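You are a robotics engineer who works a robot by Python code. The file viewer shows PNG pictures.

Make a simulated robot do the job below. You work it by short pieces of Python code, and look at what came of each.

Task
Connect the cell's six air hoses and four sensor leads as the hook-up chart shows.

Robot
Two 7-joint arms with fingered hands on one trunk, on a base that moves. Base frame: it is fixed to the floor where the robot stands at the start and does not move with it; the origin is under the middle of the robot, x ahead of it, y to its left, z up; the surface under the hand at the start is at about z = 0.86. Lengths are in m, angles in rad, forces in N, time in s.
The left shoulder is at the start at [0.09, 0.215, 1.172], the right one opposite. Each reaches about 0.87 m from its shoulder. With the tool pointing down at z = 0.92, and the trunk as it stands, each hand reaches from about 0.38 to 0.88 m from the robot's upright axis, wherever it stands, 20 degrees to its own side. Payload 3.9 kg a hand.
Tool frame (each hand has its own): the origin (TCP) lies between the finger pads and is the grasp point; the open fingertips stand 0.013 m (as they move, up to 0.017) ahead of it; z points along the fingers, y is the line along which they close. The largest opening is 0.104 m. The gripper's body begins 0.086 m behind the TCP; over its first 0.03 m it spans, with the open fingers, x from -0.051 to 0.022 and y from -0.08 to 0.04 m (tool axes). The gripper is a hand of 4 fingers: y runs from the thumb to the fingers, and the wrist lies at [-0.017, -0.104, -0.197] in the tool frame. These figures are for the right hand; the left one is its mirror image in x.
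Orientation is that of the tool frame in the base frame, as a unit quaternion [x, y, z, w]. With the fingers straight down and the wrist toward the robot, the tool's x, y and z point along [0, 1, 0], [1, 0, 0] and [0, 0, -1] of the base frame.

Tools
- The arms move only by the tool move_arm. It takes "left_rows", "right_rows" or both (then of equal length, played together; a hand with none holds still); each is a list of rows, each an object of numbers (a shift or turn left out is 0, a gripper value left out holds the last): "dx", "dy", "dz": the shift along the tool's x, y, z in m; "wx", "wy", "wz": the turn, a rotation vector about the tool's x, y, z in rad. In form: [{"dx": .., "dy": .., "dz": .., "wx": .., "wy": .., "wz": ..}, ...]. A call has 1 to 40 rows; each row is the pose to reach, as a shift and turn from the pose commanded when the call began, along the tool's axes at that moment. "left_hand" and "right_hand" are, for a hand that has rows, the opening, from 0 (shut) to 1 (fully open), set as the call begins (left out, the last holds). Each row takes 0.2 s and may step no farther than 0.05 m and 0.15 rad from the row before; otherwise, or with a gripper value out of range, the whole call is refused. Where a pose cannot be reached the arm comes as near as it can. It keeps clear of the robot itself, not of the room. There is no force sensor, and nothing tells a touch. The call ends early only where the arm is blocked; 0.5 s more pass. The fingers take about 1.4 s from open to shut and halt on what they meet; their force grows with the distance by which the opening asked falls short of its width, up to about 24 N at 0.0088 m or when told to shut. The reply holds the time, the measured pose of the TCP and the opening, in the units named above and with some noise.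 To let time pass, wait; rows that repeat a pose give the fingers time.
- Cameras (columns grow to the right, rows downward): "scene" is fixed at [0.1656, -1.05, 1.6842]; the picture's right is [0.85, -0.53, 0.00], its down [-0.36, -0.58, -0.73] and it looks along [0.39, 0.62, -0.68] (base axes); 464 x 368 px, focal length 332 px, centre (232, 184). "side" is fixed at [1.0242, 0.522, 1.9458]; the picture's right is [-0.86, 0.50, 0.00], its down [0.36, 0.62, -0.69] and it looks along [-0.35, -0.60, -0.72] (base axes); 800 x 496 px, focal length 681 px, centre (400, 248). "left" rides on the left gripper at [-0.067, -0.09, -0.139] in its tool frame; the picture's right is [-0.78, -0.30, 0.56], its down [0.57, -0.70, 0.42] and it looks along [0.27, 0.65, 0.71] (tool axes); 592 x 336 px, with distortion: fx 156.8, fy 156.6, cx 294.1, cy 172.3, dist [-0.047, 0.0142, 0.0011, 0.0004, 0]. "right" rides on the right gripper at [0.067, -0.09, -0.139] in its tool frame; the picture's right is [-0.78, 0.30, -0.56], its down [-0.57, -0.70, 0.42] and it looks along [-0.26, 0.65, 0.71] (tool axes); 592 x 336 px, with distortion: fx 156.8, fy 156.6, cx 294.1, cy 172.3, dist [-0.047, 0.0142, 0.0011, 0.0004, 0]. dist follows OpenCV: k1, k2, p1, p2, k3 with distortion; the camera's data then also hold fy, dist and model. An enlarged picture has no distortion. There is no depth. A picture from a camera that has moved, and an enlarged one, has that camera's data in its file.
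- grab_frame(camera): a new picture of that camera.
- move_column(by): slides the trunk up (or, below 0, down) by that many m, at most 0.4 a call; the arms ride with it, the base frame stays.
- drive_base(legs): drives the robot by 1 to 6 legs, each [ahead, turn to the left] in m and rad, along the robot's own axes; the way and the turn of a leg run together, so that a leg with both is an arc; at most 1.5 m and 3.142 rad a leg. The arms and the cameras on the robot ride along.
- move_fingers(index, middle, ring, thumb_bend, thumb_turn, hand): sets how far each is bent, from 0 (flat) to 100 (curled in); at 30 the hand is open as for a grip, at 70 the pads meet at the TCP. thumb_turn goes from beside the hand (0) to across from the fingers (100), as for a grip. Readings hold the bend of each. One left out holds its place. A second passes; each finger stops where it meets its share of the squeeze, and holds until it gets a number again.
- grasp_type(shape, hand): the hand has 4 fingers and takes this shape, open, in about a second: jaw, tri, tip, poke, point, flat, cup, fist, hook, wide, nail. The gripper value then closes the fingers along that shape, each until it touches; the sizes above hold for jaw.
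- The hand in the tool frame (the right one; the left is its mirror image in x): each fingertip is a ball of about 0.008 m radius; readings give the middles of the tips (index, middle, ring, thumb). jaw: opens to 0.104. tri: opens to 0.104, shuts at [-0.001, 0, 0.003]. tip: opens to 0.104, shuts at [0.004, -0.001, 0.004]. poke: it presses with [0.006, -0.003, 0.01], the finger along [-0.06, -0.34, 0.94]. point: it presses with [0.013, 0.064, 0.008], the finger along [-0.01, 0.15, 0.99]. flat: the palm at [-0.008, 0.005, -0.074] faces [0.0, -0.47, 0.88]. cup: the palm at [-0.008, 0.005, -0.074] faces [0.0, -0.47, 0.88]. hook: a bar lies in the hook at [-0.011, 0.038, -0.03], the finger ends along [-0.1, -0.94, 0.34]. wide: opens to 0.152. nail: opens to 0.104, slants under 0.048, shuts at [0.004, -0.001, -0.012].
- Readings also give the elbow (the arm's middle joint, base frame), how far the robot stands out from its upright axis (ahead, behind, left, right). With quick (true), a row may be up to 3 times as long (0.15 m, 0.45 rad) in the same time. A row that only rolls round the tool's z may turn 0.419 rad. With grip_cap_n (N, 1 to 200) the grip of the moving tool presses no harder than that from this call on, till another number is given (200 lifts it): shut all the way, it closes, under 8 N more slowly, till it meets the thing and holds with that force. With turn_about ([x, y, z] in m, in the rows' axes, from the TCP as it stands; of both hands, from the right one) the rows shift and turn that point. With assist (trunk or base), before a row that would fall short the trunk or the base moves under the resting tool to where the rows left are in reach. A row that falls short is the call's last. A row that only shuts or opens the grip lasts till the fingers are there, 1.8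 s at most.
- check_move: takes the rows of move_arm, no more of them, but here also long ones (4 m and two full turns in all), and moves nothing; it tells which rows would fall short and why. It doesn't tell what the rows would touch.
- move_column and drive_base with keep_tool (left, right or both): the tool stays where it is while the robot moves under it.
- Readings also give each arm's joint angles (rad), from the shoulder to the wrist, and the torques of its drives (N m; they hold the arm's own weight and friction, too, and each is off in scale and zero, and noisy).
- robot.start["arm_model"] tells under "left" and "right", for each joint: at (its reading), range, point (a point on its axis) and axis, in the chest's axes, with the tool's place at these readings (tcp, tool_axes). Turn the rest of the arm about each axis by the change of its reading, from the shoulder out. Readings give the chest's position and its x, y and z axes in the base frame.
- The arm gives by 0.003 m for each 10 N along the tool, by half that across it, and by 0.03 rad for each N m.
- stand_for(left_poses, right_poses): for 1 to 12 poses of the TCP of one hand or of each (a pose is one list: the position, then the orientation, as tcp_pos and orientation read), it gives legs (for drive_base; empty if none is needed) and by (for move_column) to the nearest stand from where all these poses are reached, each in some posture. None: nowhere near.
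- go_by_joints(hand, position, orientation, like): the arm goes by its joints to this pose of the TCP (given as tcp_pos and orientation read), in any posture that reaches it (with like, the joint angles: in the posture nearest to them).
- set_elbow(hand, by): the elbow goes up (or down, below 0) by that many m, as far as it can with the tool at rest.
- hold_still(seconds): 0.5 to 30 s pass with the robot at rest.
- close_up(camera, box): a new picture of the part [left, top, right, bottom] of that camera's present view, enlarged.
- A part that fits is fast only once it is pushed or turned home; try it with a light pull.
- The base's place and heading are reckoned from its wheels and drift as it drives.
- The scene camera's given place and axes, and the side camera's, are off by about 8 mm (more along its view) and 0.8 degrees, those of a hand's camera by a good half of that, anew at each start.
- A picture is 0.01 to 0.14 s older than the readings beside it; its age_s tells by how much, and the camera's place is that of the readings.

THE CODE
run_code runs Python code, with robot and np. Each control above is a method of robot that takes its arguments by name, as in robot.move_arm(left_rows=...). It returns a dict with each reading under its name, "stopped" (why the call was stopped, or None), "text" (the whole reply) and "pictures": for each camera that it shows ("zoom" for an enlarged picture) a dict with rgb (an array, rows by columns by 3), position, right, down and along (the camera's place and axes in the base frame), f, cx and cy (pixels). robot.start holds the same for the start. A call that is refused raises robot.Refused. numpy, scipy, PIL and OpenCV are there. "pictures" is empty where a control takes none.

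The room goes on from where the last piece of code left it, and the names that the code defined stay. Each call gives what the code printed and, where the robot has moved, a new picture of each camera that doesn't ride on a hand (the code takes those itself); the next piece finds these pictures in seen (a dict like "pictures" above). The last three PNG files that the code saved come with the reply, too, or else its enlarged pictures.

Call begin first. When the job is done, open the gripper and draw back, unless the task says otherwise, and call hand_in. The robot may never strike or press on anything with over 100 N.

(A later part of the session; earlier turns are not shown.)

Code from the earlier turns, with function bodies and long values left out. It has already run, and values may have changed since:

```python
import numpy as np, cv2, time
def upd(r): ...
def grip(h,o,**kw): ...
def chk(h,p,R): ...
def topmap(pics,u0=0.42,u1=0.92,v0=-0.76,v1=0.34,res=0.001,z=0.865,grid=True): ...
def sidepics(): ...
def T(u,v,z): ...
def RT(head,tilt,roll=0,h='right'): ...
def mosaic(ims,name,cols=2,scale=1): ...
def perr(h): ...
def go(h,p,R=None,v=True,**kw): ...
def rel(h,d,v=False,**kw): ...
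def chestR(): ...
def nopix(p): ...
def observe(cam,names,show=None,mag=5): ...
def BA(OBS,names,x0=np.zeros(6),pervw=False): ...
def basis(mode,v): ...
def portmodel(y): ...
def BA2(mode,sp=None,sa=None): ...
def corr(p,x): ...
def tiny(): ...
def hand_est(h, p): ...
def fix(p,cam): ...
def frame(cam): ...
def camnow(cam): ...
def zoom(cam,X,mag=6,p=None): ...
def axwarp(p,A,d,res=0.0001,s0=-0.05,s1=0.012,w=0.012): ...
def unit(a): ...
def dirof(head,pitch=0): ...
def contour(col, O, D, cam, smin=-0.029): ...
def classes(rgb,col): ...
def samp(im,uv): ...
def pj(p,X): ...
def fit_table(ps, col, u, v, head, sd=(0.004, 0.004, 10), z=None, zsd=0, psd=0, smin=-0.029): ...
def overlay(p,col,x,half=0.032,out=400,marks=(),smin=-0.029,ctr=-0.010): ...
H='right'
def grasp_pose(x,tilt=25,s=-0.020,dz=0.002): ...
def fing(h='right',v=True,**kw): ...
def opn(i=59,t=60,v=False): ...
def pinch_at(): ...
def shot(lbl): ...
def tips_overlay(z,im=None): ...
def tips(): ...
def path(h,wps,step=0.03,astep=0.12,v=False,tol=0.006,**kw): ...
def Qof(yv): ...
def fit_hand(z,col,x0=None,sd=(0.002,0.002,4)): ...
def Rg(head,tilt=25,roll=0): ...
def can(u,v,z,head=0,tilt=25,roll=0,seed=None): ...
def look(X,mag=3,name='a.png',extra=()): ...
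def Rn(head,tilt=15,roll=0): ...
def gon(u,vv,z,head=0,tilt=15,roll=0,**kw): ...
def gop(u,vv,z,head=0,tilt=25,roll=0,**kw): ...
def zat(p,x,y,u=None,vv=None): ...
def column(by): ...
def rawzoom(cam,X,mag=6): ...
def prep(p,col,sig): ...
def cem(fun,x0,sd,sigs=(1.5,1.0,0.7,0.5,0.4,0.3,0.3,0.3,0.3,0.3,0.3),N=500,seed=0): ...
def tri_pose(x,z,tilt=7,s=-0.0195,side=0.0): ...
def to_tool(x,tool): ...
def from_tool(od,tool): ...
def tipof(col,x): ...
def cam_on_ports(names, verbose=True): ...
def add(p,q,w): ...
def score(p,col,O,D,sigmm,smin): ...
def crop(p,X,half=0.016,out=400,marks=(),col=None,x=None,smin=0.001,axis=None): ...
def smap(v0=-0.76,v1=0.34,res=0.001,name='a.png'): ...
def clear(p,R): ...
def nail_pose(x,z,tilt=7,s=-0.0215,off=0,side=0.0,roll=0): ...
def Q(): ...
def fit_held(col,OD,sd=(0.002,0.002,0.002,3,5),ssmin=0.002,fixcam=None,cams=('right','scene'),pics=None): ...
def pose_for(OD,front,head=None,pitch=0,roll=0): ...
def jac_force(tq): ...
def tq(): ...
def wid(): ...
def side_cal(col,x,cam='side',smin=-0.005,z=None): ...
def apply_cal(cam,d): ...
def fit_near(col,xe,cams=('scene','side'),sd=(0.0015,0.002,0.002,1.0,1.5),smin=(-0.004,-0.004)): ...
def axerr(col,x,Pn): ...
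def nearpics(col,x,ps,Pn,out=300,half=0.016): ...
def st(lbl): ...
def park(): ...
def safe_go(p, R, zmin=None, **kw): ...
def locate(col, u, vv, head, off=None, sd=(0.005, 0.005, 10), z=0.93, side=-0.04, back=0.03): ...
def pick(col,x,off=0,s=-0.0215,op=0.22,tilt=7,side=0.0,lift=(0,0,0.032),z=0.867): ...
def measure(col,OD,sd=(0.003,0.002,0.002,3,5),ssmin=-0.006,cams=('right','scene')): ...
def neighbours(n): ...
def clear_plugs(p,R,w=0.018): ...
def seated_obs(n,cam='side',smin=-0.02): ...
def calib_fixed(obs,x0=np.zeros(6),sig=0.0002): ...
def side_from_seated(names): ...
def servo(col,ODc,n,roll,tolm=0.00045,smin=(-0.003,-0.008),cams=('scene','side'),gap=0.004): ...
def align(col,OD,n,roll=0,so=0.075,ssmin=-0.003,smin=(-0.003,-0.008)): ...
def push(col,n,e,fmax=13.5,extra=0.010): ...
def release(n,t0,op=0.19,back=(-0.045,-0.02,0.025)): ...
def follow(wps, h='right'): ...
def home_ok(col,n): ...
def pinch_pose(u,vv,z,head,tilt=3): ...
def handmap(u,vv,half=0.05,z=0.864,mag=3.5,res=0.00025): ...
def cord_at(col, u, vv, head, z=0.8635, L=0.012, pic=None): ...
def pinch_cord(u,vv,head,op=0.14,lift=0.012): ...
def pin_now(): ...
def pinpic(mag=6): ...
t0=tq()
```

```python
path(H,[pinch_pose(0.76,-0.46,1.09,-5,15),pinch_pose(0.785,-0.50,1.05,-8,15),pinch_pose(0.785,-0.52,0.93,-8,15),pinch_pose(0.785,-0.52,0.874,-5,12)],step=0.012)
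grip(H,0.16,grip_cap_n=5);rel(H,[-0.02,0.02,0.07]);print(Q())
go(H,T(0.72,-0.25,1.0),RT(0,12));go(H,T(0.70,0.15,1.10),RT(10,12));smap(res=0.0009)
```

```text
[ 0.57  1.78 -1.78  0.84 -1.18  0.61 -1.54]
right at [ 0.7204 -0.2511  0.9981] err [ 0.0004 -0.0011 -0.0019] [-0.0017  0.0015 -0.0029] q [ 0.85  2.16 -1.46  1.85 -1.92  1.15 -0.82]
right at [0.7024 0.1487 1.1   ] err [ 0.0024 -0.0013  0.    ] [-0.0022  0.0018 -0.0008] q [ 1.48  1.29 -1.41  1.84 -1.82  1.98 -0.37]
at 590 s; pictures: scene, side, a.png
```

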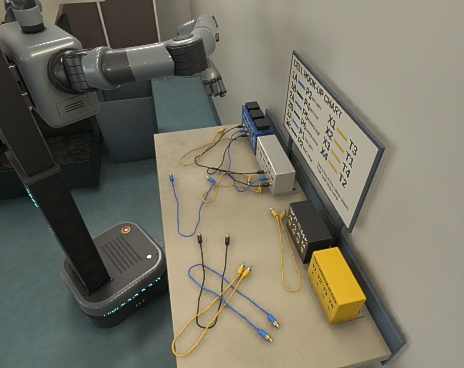

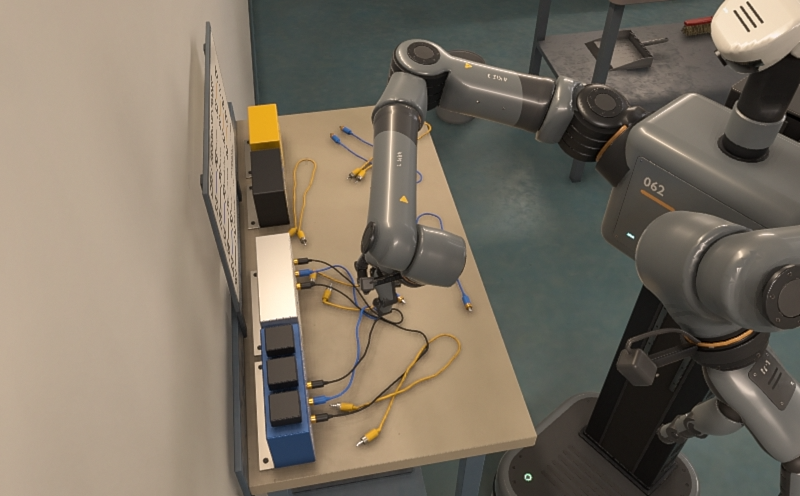

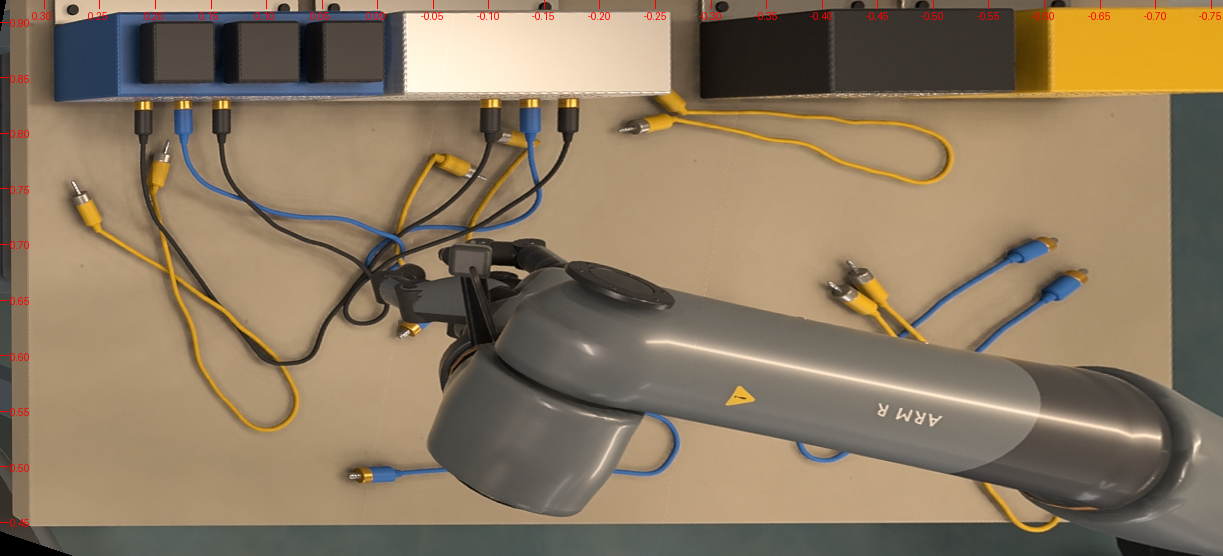

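```python
def park(): go(H,T(0.72,-0.17,1.07),RT(-5,12),v=False)
park();topmap(sidepics(),v0=-0.36,v1=0.15,res=0.0006,z=0.864).save('a.png');print(Q())
```

```text
[ 1.34  2.14 -1.62  1.96 -1.92  1.57 -0.75]
at 593 s; pictures: scene, side, a.png
```

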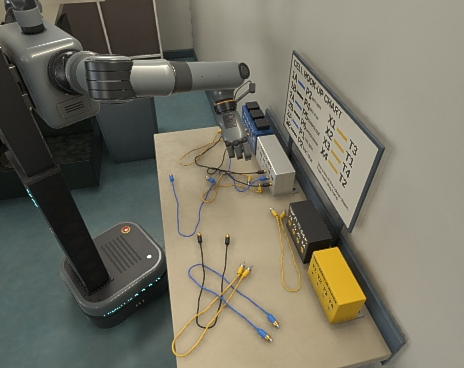

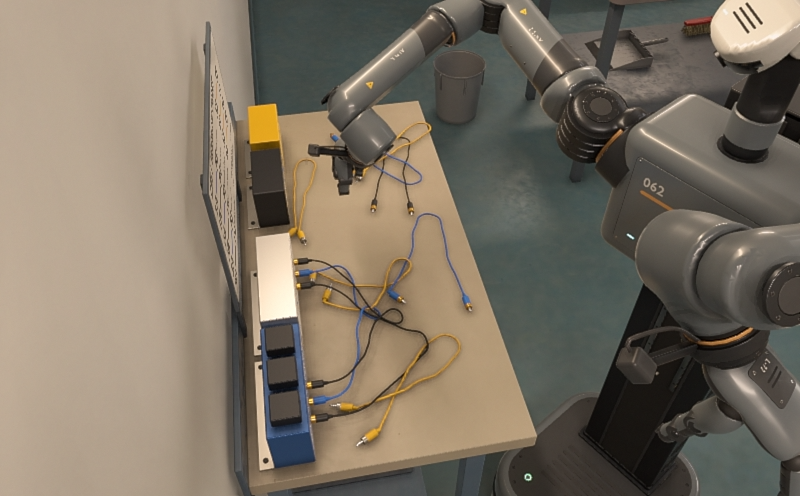

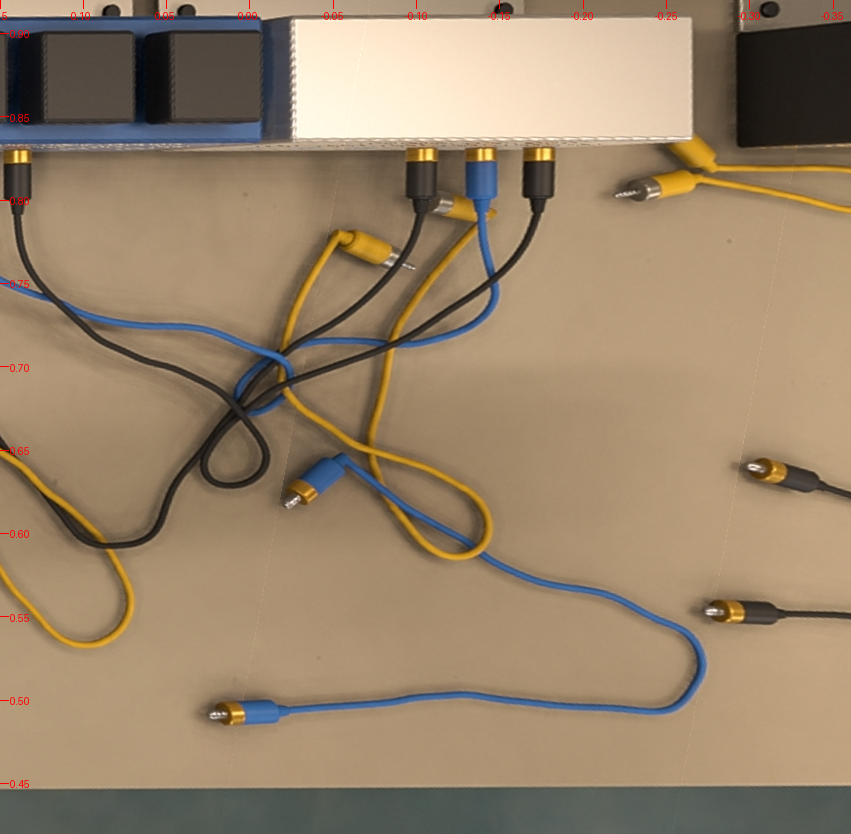

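```python
safe_go(*pinch_pose(0.59,-0.18,0.93,-10,10))
c,sc,p=cord_at('y',0.613,-0.143,-10,L=0.008);print(c,sc,Q())
im=handmap(0.61,-0.125)
pinch_cord(c[0],c[1],-15,op=0.10)
t0=tq()
go(H,*pinch_pose(c[0]+0.005,c[1]-0.02,0.96,-15),step=0.008,v=False);print(np.round(jac_force(tq()-t0),1),Q())
mosaic([im,pinpic(3.5),zoom('scene',T(0.66,-0.09,0.9),4.5)],'a.png',cols=3,scale=0.9)
```

```text
[ 0.6129 -0.1437  0.8635] 0.8252788396442639 [ 1.13  2.05 -1.92  2.18 -2.11  1.31 -0.24]
Fz -3.7678831483768356 [ 0.001  -0.0014  0.0008]
width 0.0008 [ 0.0074  0.0058 -0.0117  0.0007 -0.0098 -0.0122]
width 0.0001 [ 0.0078  0.0041 -0.0124  0.0007 -0.0098 -0.0122]
[0.6 0.2 1.3] [ 1.22  2.03 -1.86  2.05 -1.87  1.44 -0.42]
at 605 s; pictures: scene, side, a.png
```

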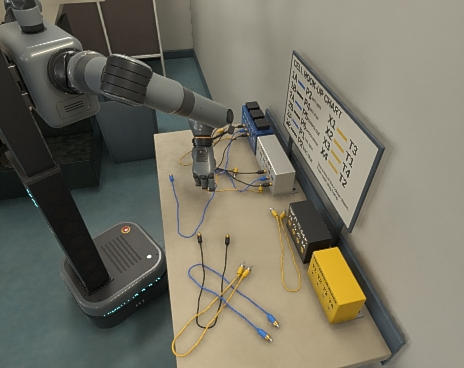

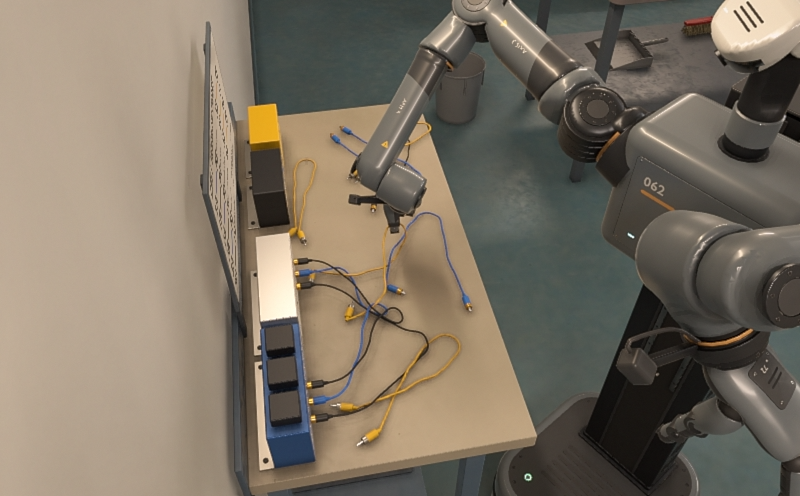

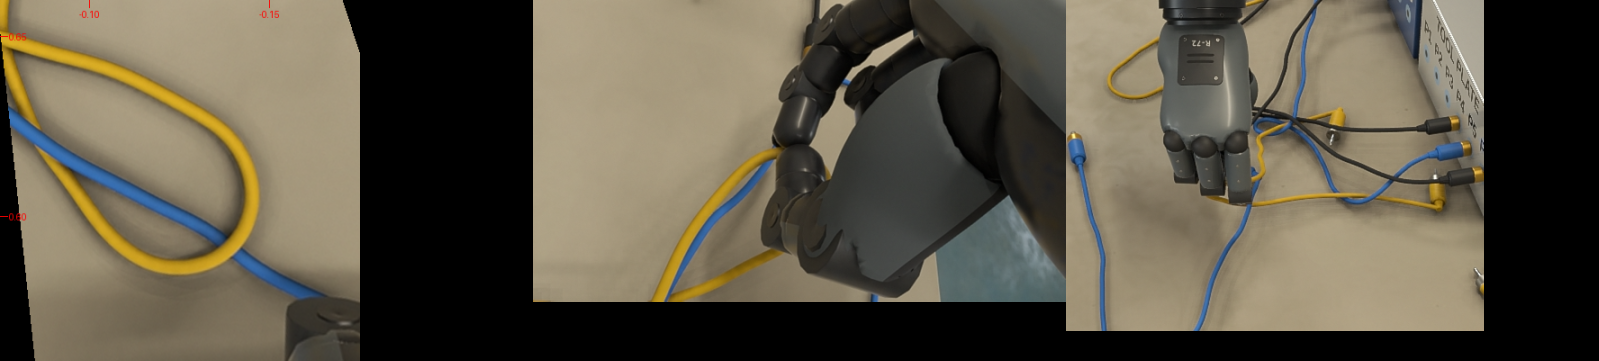

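```python
def drag(pts,head=0,tilt=3,fmax=4.0,step=0.008):
    for (u,vv,z) in pts:
        t0=tq();go(H,*pinch_pose(u,vv,z,head,tilt),step=step,v=False);F=jac_force(tq()-t0);print((u,vv,z),'dF',np.round(F,1),'err',np.round(perr(H)[0]*1e3,1),Q())
        if np.linalg.norm(F)>fmax: break
drag([(0.605,-0.18,0.99),(0.595,-0.195,1.02),(0.59,-0.21,1.05)],-15)
mosaic([zoom('side',T(0.66,-0.08,0.89),4.5),zoom('scene',T(0.66,-0.09,0.92),4)],'a.png',scale=0.9)
```

```text
(0.605, -0.18, 0.99) dF [-0.1 -0.1 -0.5] err [ 0.4 -2.  -0.2] [ 1.28  2.18 -1.86  2.13 -1.88  1.5  -0.51]
(0.595, -0.195, 1.02) dF [ 0.4 -0.4 -0.4] err [ 1.1  0.8 -1.3] [ 1.27  2.31 -1.79  2.17 -1.87  1.54 -0.6 ]
(0.59, -0.21, 1.05) dF [0.1 0.2 0.8] err [ 0.5 -1.9 -1.2] [ 1.29  2.43 -1.74  2.2  -1.86  1.59 -0.71]
at 610 s; pictures: scene, side, a.png
```

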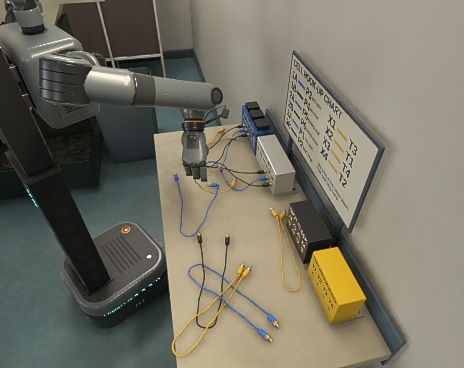

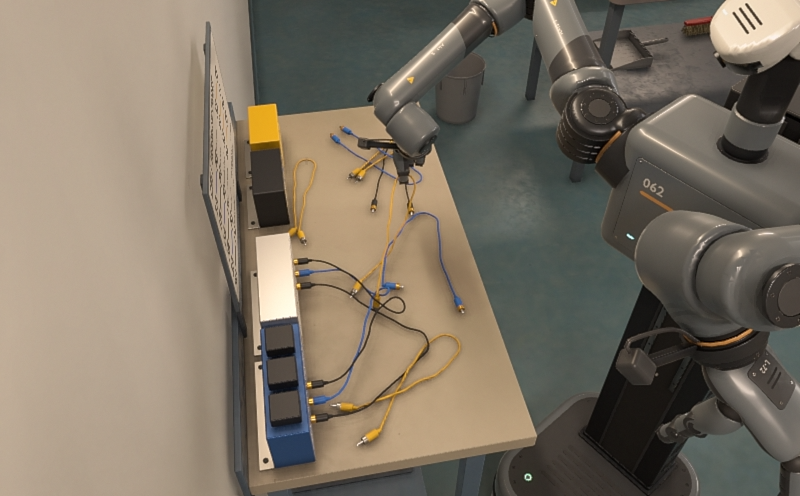

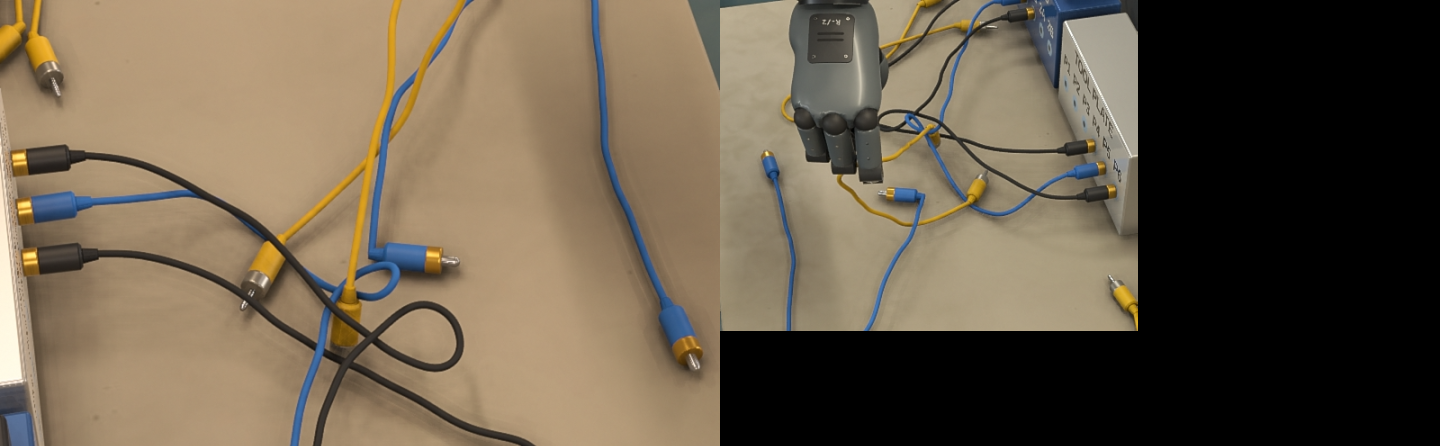

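```python
for k in range(2):
    t0=tq();column(0.05);print(np.round(jac_force(tq()-t0),1))
    if np.linalg.norm(jac_force(tq()-t0))>3.5: break
mosaic([zoom('side',T(0.64,-0.1,0.92),3.5),zoom('scene',T(0.64,-0.11,0.98),3.5)],'a.png',scale=0.9)
```

```text
column [-0.775, 0.165] (array([-0.0002, -0.0002, -0.0014]), array([ 0.0018, -0.    , -0.0029]))
[-0.3 -0.   0.9]
column [-0.825, 0.115] (array([ 0.0025, -0.0001, -0.0008]), array([ 0.0018, -0.    , -0.0029]))
[0.  0.6 0. ]
at 614 s; pictures: scene, side, a.png
```

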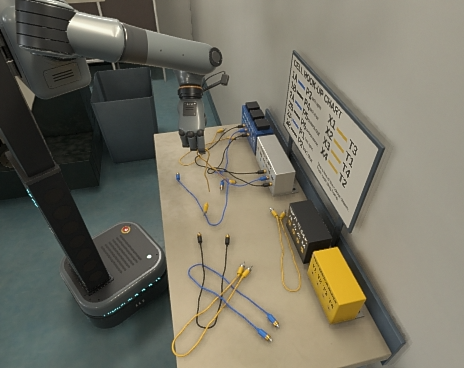

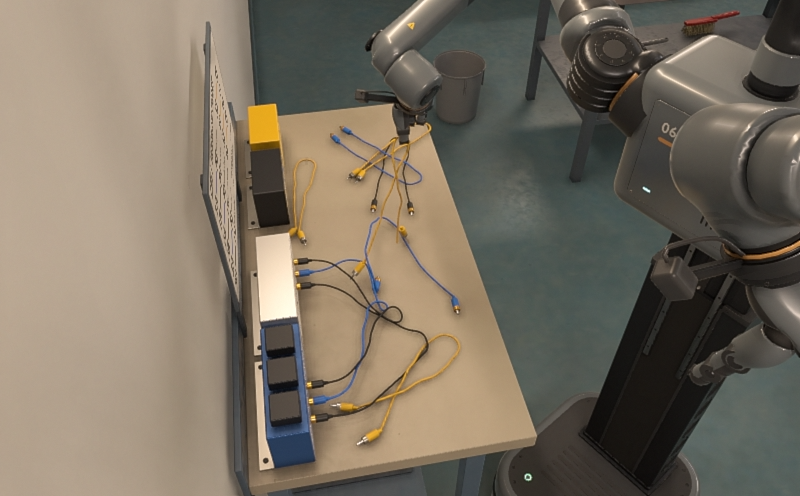

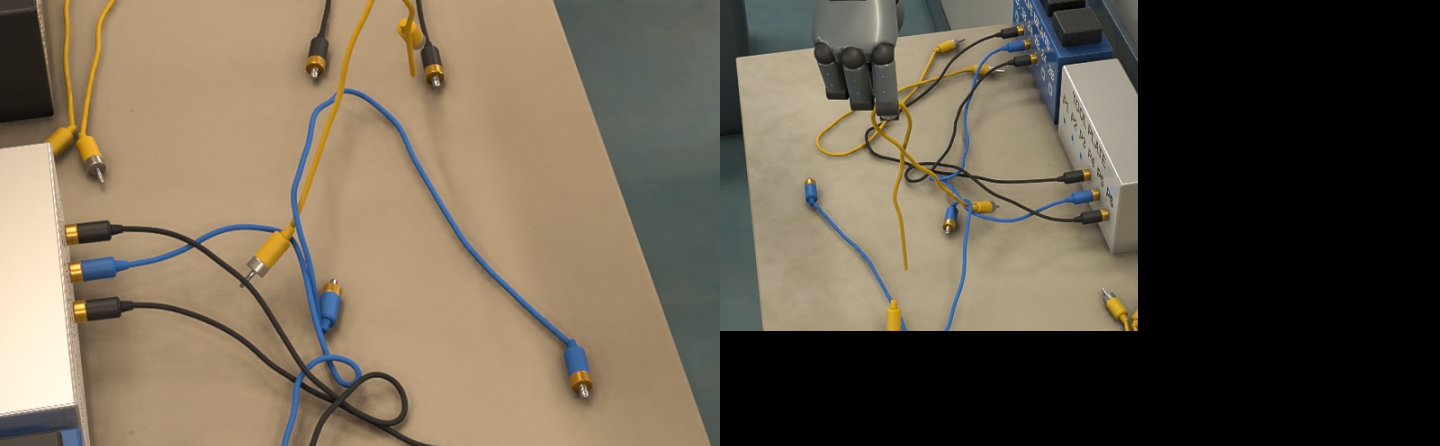

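```python
upd(robot.hold_still(seconds=2))
mosaic([zoom('side',T(0.60,-0.2,0.95),4.5),zoom('scene',T(0.60,-0.2,0.97),4.5)],'a.png',scale=0.9)
```

```text
at 620 s; pictures: scene, side, a.png
```

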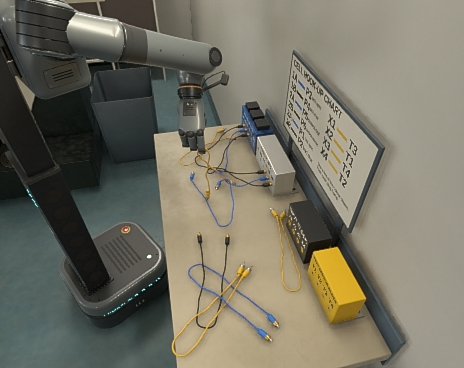

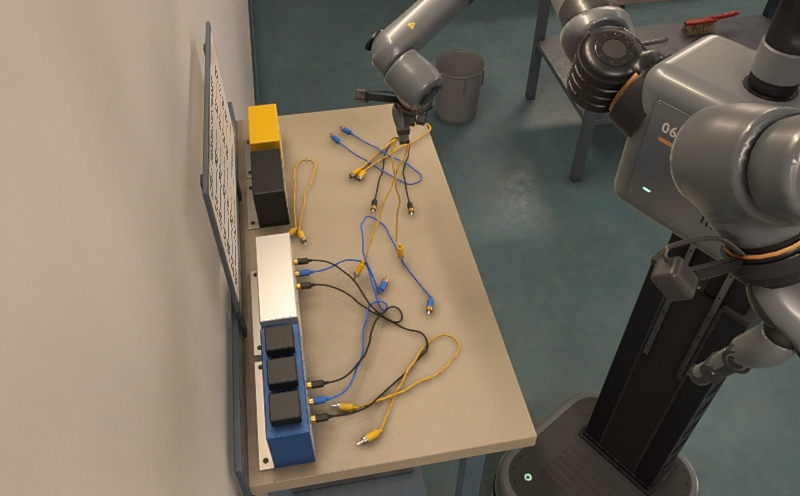

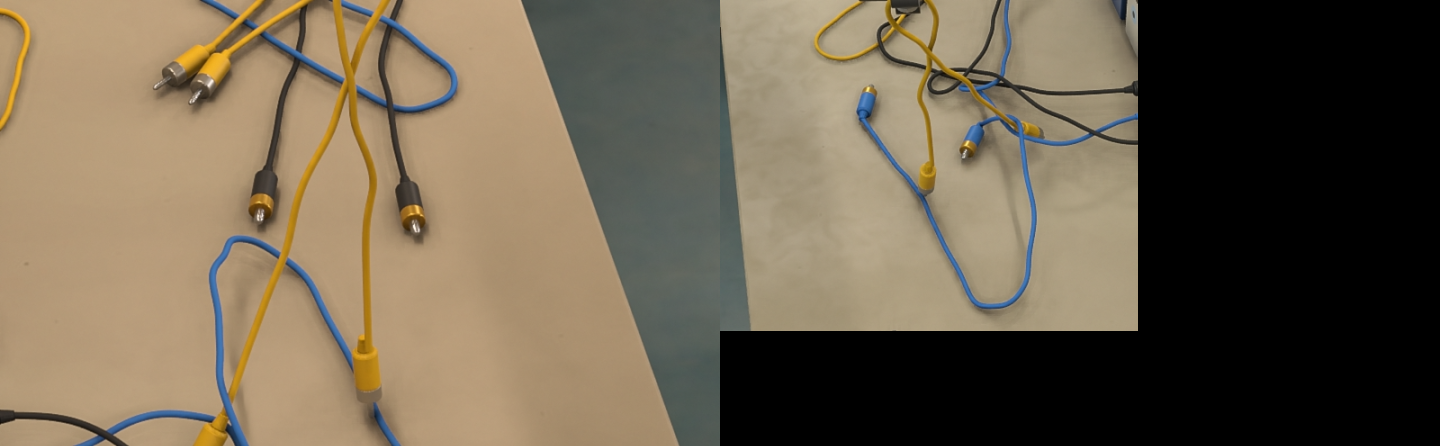

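```python
column(0.06);upd(robot.hold_still(seconds=1))
mosaic([zoom('side',T(0.62,-0.15,0.93),3.5),zoom('scene',T(0.62,-0.15,0.95),4)],'a.png',scale=0.9)
```

```text
column [-0.885, 0.055] (array([ 0.0009, -0.0023, -0.0013]), array([ 0.0017,  0.002 , -0.001 ]))
at 626 s; pictures: scene, side, a.png
```

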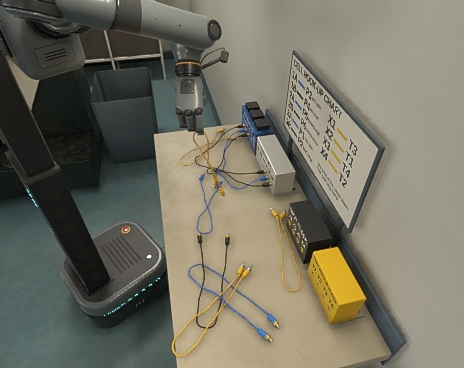

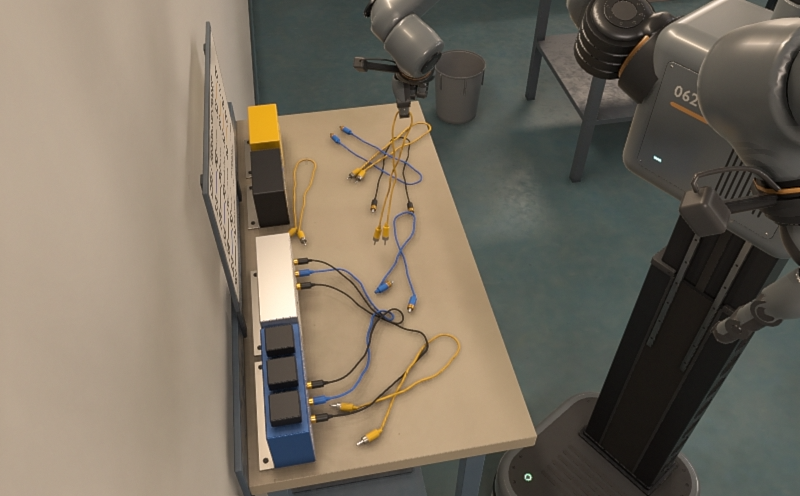

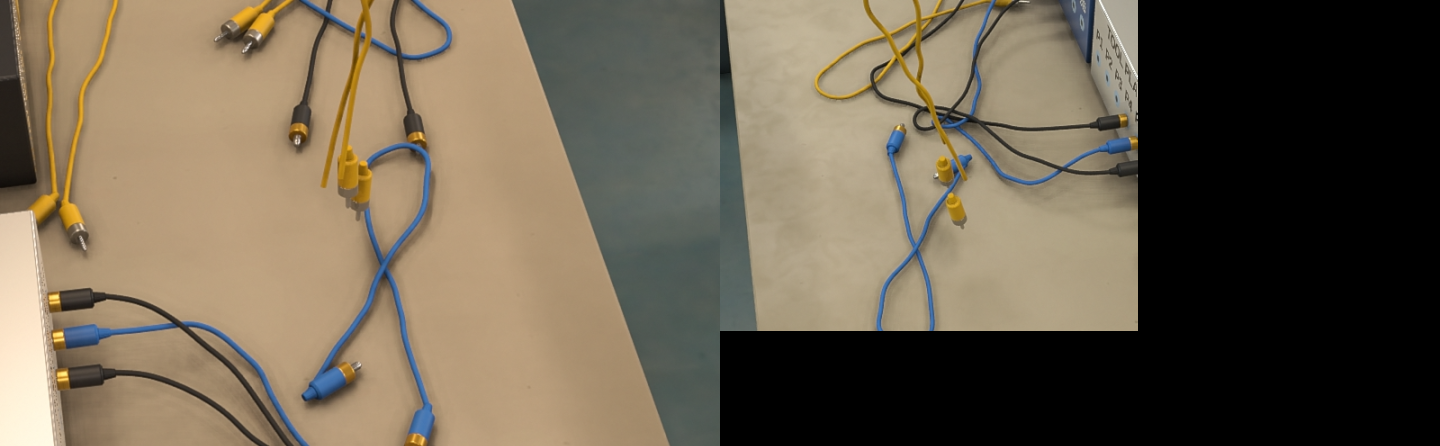

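```python
go(H,*pinch_pose(0.725,-0.27,1.22,0,8),step=0.012);upd(robot.hold_still(seconds=3))
column(-0.06)
go(H,*pinch_pose(0.725,-0.39,1.135,0,8),step=0.012)
column(-0.10)
path(H,[pinch_pose(0.73,-0.49,0.98,0,10),pinch_pose(0.73,-0.53,0.90,0,10),pinch_pose(0.73,-0.535,0.876,0,10)],step=0.012)
grip(H,0.16,grip_cap_n=5);rel(H,[-0.0,0.02,0.07]);print(Q())
go(H,T(0.72,-0.25,1.0),RT(0,12));park();smap(res=0.0009)
```

```text
right at [ 0.7234 -0.274   1.2066] err [ 0.0011 -0.003  -0.0002] [-0.0041  0.0008  0.0023] q [ 1.34  2.25 -1.76  1.79 -1.94  1.33 -1.08]
column [-0.825, 0.115] (array([-0.0002, -0.0025,  0.0001]), array([-0.0038, -0.0012,  0.0024]))
right at [ 0.7219 -0.3934  1.122 ] err [-0.0004 -0.0024  0.0002] [-0.0038 -0.0012  0.0024] q [ 1.27  2.25 -1.91  1.49 -1.84  1.03 -1.31]
column [-0.725, 0.215] (array([ 0.0007, -0.0012,  0.0022]), array([-0.0038, -0.0012,  0.0024]))
[ 0.79  1.86 -2.13  0.94 -1.04  0.48 -1.72]
right at [ 0.7183 -0.2528  0.9995] err [-0.0017 -0.0028 -0.0005] [-0.0007  0.0059 -0.0005] q [ 1.09  2.17 -1.66  1.85 -1.97  1.2  -0.84]
at 652 s; pictures: scene, side, a.png
```

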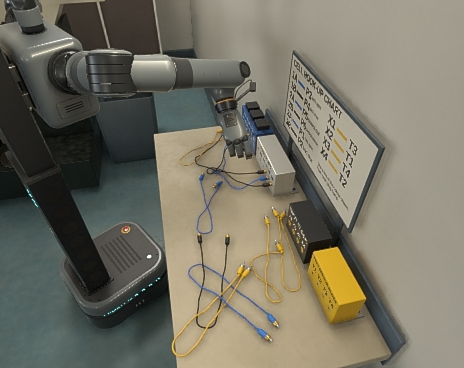

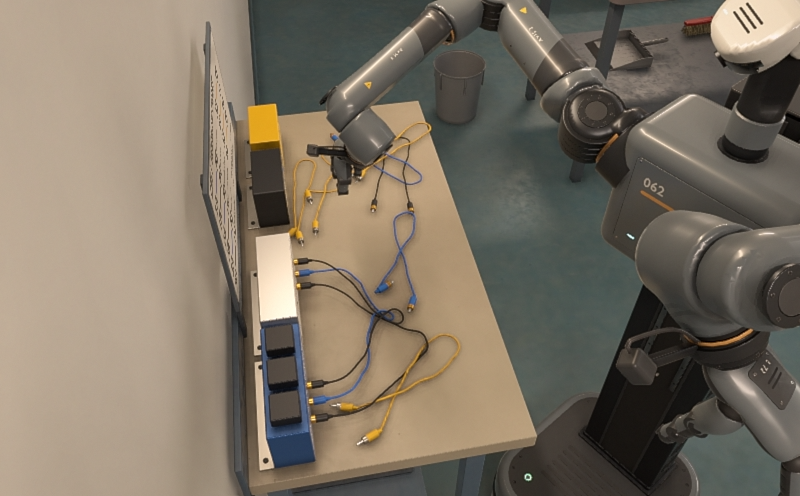

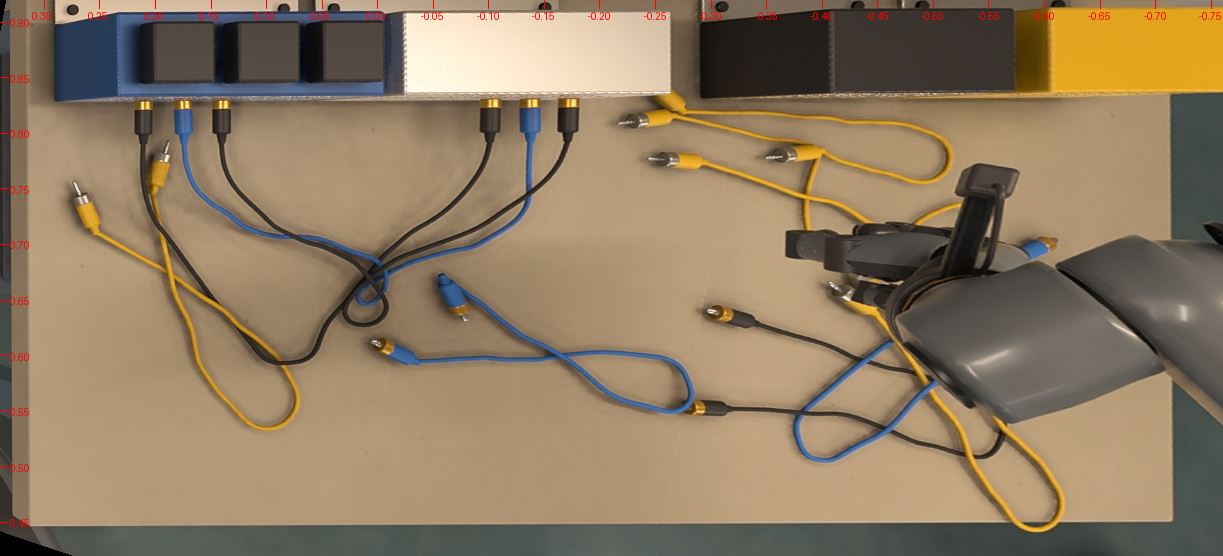

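```python
safe_go(*pinch_pose(0.54,0.035,0.93,0,10))
c,sc,p=cord_at('y',0.56,0.073,0);print(c,sc,Q())
pinch_cord(c[0],c[1],0,op=0.12)
drag([(0.535,0.04,0.91),(0.52,0.0,0.94),(0.51,-0.03,0.97)],0)
mosaic([zoom('side',T(0.62,0.12,0.89),3.5),zoom('scene',T(0.62,0.1,0.92),4)],'a.png',scale=0.9)
```

```text
[0.56   0.0683 0.8635] 0.9870411858839147 [ 1.07  1.4  -1.6   2.27 -1.99  1.75  0.22]
Fz -2.6055140605747784 [ 0.0021 -0.0014  0.0018]
width 0.0012 [ 0.0081  0.0048 -0.0121  0.0011 -0.0102 -0.0144]
width 0.0003 [ 0.007   0.004  -0.0103  0.0004 -0.0086 -0.0134]
(0.535, 0.04, 0.91) dF [-0.5 -0.8 -0.9] err [ 1.  -1.1  0.9] [ 1.03  1.37 -1.59  2.19 -1.93  1.7   0.11]
(0.52, 0.0, 0.94) dF [-0.2 -1.2 -1.6] err [ 0.1 -1.2  1. ] [ 1.04  1.58 -1.59  2.36 -1.94  1.69  0.07]
(0.51, -0.03, 0.97) dF [-0.2 -0.8 -1.5] err [ 1.8 -1.8  0.1] [ 1.05  1.78 -1.58  2.48 -1.93  1.68 -0.01]
at 668 s; pictures: scene, side, a.png
```

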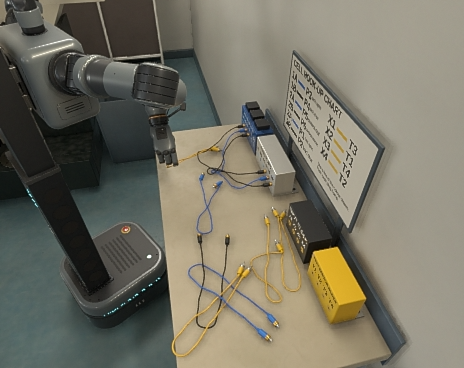

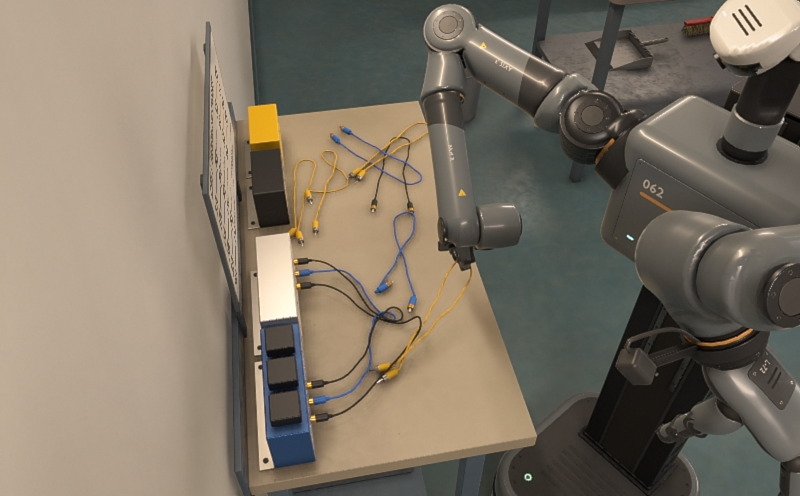

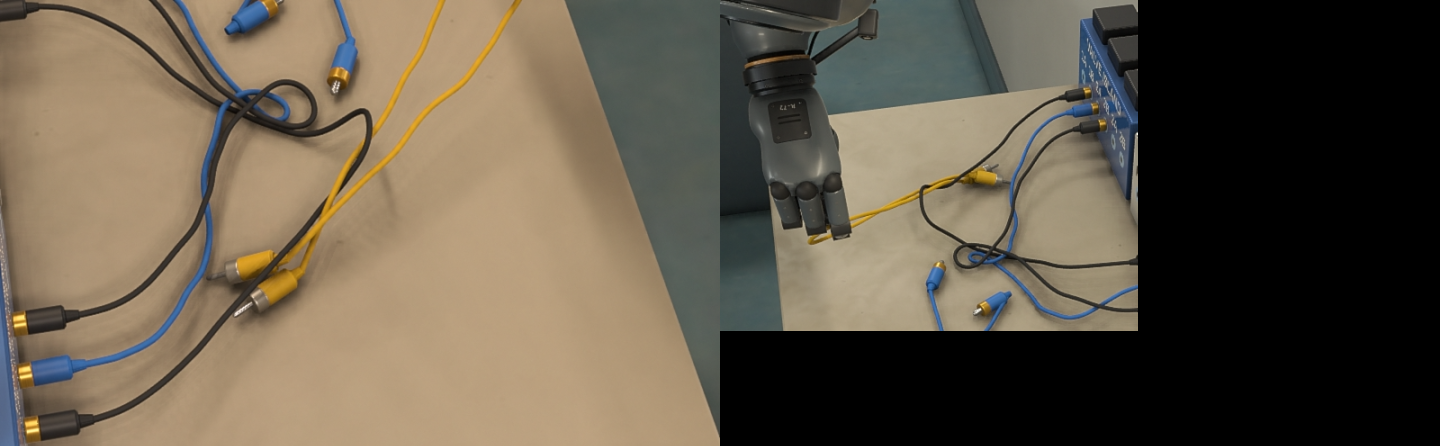

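```python
t0=tq()
for k in range(4):
    column(0.04);F=jac_force(tq()-t0);print(np.round(F,1))
    if np.linalg.norm(F)>2.5: break
mosaic([zoom('side',T(0.62,0.10,0.93),3.5),zoom('scene',T(0.62,0.08,0.97),4)],'a.png',scale=0.9)
```

```text
column [-0.765, 0.175] (array([0.0012, 0.0001, 0.0006]), array([-0.0007, -0.0006, -0.003 ]))
[-0.2  0.4 -0.1]
column [-0.805, 0.135] (array([ 0.001 , -0.0011,  0.    ]), array([-0.0007, -0.0006, -0.003 ]))
[-0.2  0.3  0.3]
column [-0.845, 0.095] (array([ 0.0016, -0.0011,  0.0006]), array([-0.0007, -0.0006, -0.003 ]))
[-0.1  0.5  1.3]
column [-0.885, 0.055] (array([ 0.0016, -0.0016,  0.0005]), array([-0.0007, -0.0006, -0.003 ]))
[-0.2  0.1  0.8]
at 673 s; pictures: scene, side, a.png
```

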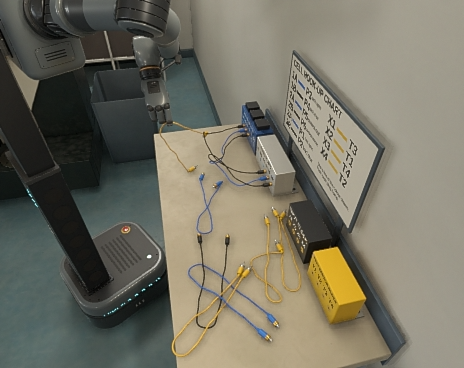

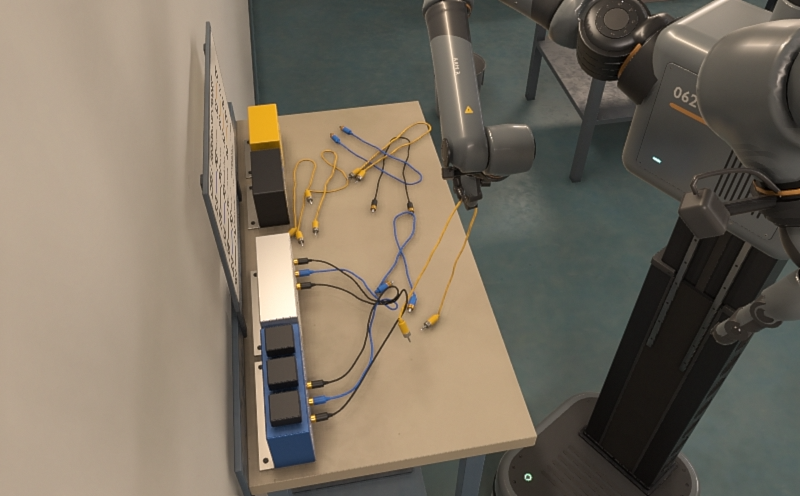

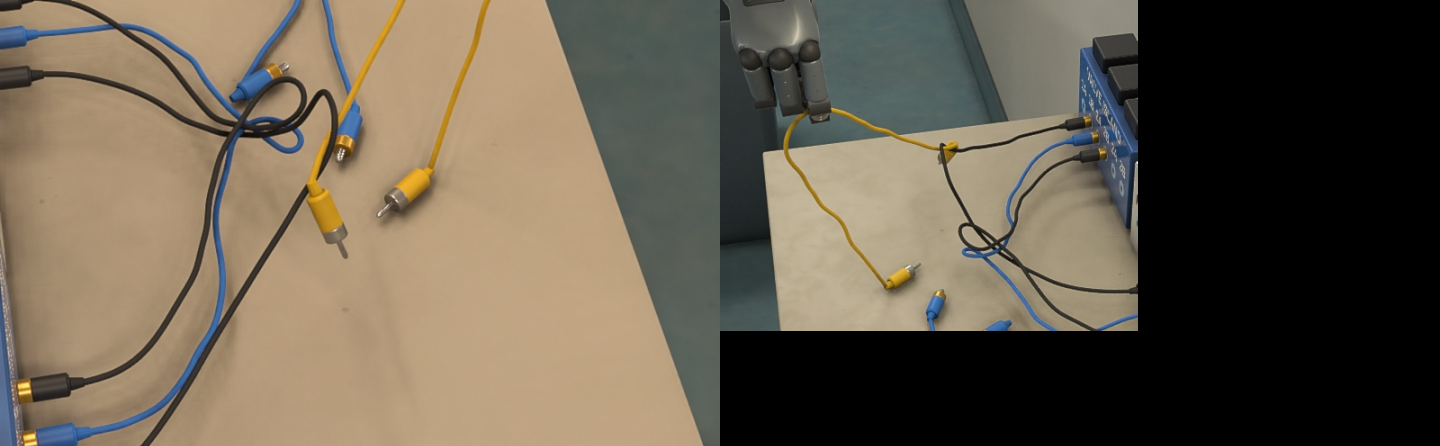

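```python
t0=tq();column(0.05);print(np.round(jac_force(tq()-t0),1))
drag([(0.525,-0.06,1.19),(0.535,-0.09,1.20)],0,fmax=2.5)
mosaic([zoom('side',T(0.60,0.03,0.96),3.5),zoom('scene',T(0.60,0.03,1.0),4)],'a.png',scale=0.9)
```

```text
column [-0.935, 0.005] (array([ 0.0014, -0.0011,  0.0013]), array([-0.0007, -0.0006, -0.003 ]))
[ 0.5  0.3 -2.2]
(0.525, -0.06, 1.19) dF [ 0.3 -0.6 -0. ] err [ 1.6 -0.9  0.5] [ 1.05  1.94 -1.58  2.48 -1.95  1.62 -0.16]
(0.535, -0.09, 1.2) dF [ 0.5 -0.3 -1.6] err [ 0.2 -1.4  1.5] [ 1.03  2.1  -1.58  2.48 -1.96  1.56 -0.3 ]
at 678 s; pictures: scene, side, a.png
```

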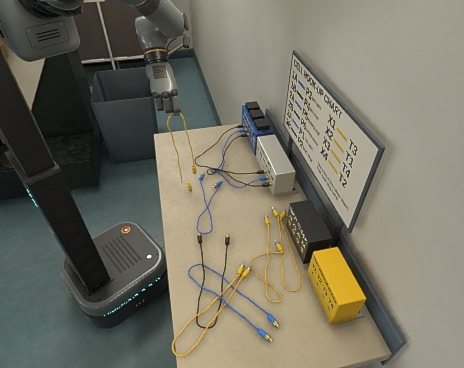

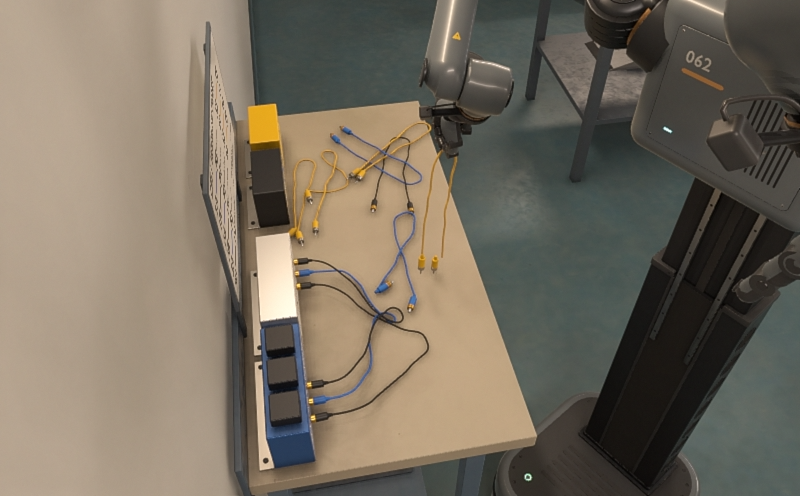

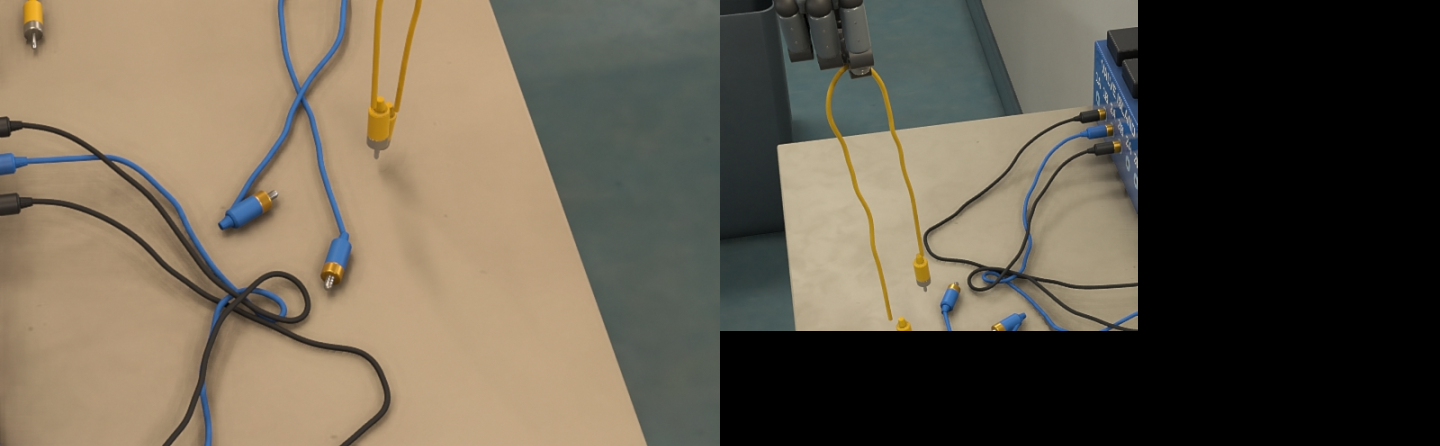

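```python
print(chk(H,*pinch_pose(0.56,0.21,1.21,10,3))[:200])
path(H,[pinch_pose(0.55,-0.04,1.215,0,3),pinch_pose(0.55,0.21,1.21,10,3)],step=0.012,v=True);upd(robot.hold_still(seconds=4))
column(-0.05)
go(H,*pinch_pose(0.535,0.10,1.13,5,3),step=0.012)
column(-0.09)
go(H,*pinch_pose(0.52,0.0,1.0,0,3),step=0.012)
column(-0.04)
path(H,[pinch_pose(0.515,-0.04,0.91,0,3),pinch_pose(0.51,-0.05,0.874,0,3)],step=0.012,v=True)
look(T(0.56,0.1,0.88),3)
```

```text
every row is in reach
right fingertips at the last pose, as now bent (base frame): [[0.6, -0.001, 1.209], [0.581, 0.009, 1.254], [0.562, 0.015, 1.261], [0.596, 0.012, 1.21]]
right at [0.5469 0.2083 1.1974] err [ 0.0005 -0.      0.0003] [-0.0033 -0.0007 -0.0038] q [ 1.57  0.92 -1.74  1.92 -1.55  1.78  0.08]
column [-0.885, 0.055] (array([-0.0002,  0.0005,  0.0015]), array([-0.0033, -0.0007, -0.0018]))
right at [0.5329 0.0975 1.1183] err [ 0.0016 -0.0011  0.0012] [-0.0015  0.0016 -0.0011] q [ 1.49  1.22 -1.85  2.18 -1.68  1.68  0.15]
column [-0.795, 0.145] (array([ 0.0024, -0.    ,  0.0013]), array([-0.0039,  0.0031, -0.0012]))
right at [ 0.5176 -0.0009  0.9887] err [0.0015 0.0001 0.0016] [-0.0014  0.0033 -0.003 ] q [ 1.38  1.49 -2.    2.31 -1.9   1.56  0.13]
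column [-0.755, 0.185] (array([0.0021, 0.0015, 0.0028]), array([-0.0011,  0.0014, -0.003 ]))
right at [ 0.5075 -0.0508  0.8629] err [0.0013 0.0002 0.0018] [-0.0031  0.001  -0.003 ] q [ 1.18  1.41 -2.1   2.17 -2.1   1.37  0.18]
at 703 s; pictures: scene, side, a.png
```

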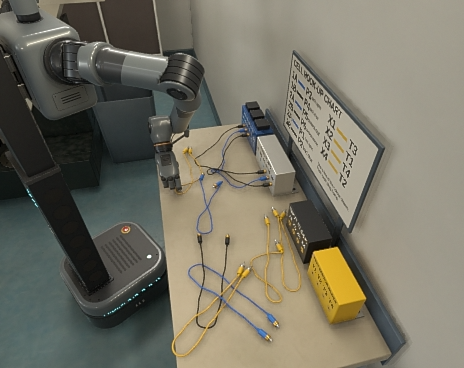

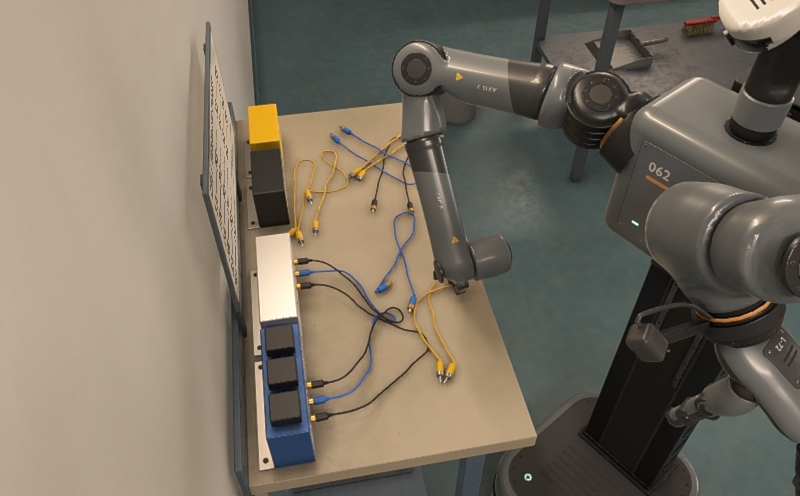

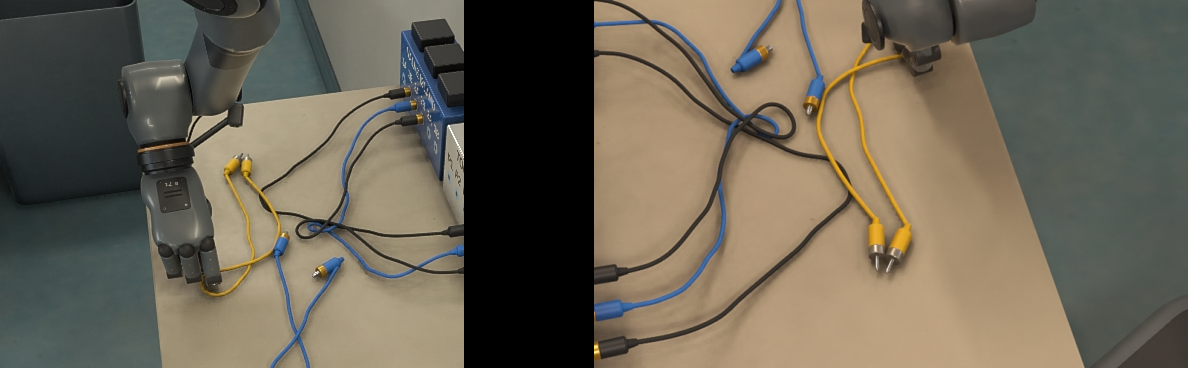

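```python
path(H,[pinch_pose(0.495,-0.13,0.876,0,3)],step=0.01,v=True)
grip(H,0.16,grip_cap_n=5);rel(H,[0.03,0.0,0.06]);print(Q())
go(H,T(0.66,-0.15,0.98),RT(0,12));park();smap(res=0.0009)
```

```text
right at [ 0.4932 -0.1315  0.8653] err [ 0.0021 -0.0005  0.0022] [ 0.0009  0.0017 -0.0029] q [ 1.15  1.67 -2.2   2.25 -2.28  1.27  0.08]
[ 1.27  1.95 -2.13  2.34 -2.2   1.37 -0.19]
right at [ 0.6612 -0.1505  0.9816] err [ 0.0012 -0.0005  0.0016] [-0.006   0.0028 -0.0034] q [ 1.35  2.02 -1.94  2.11 -2.12  1.38 -0.45]
at 710 s; pictures: scene, side, a.png
```

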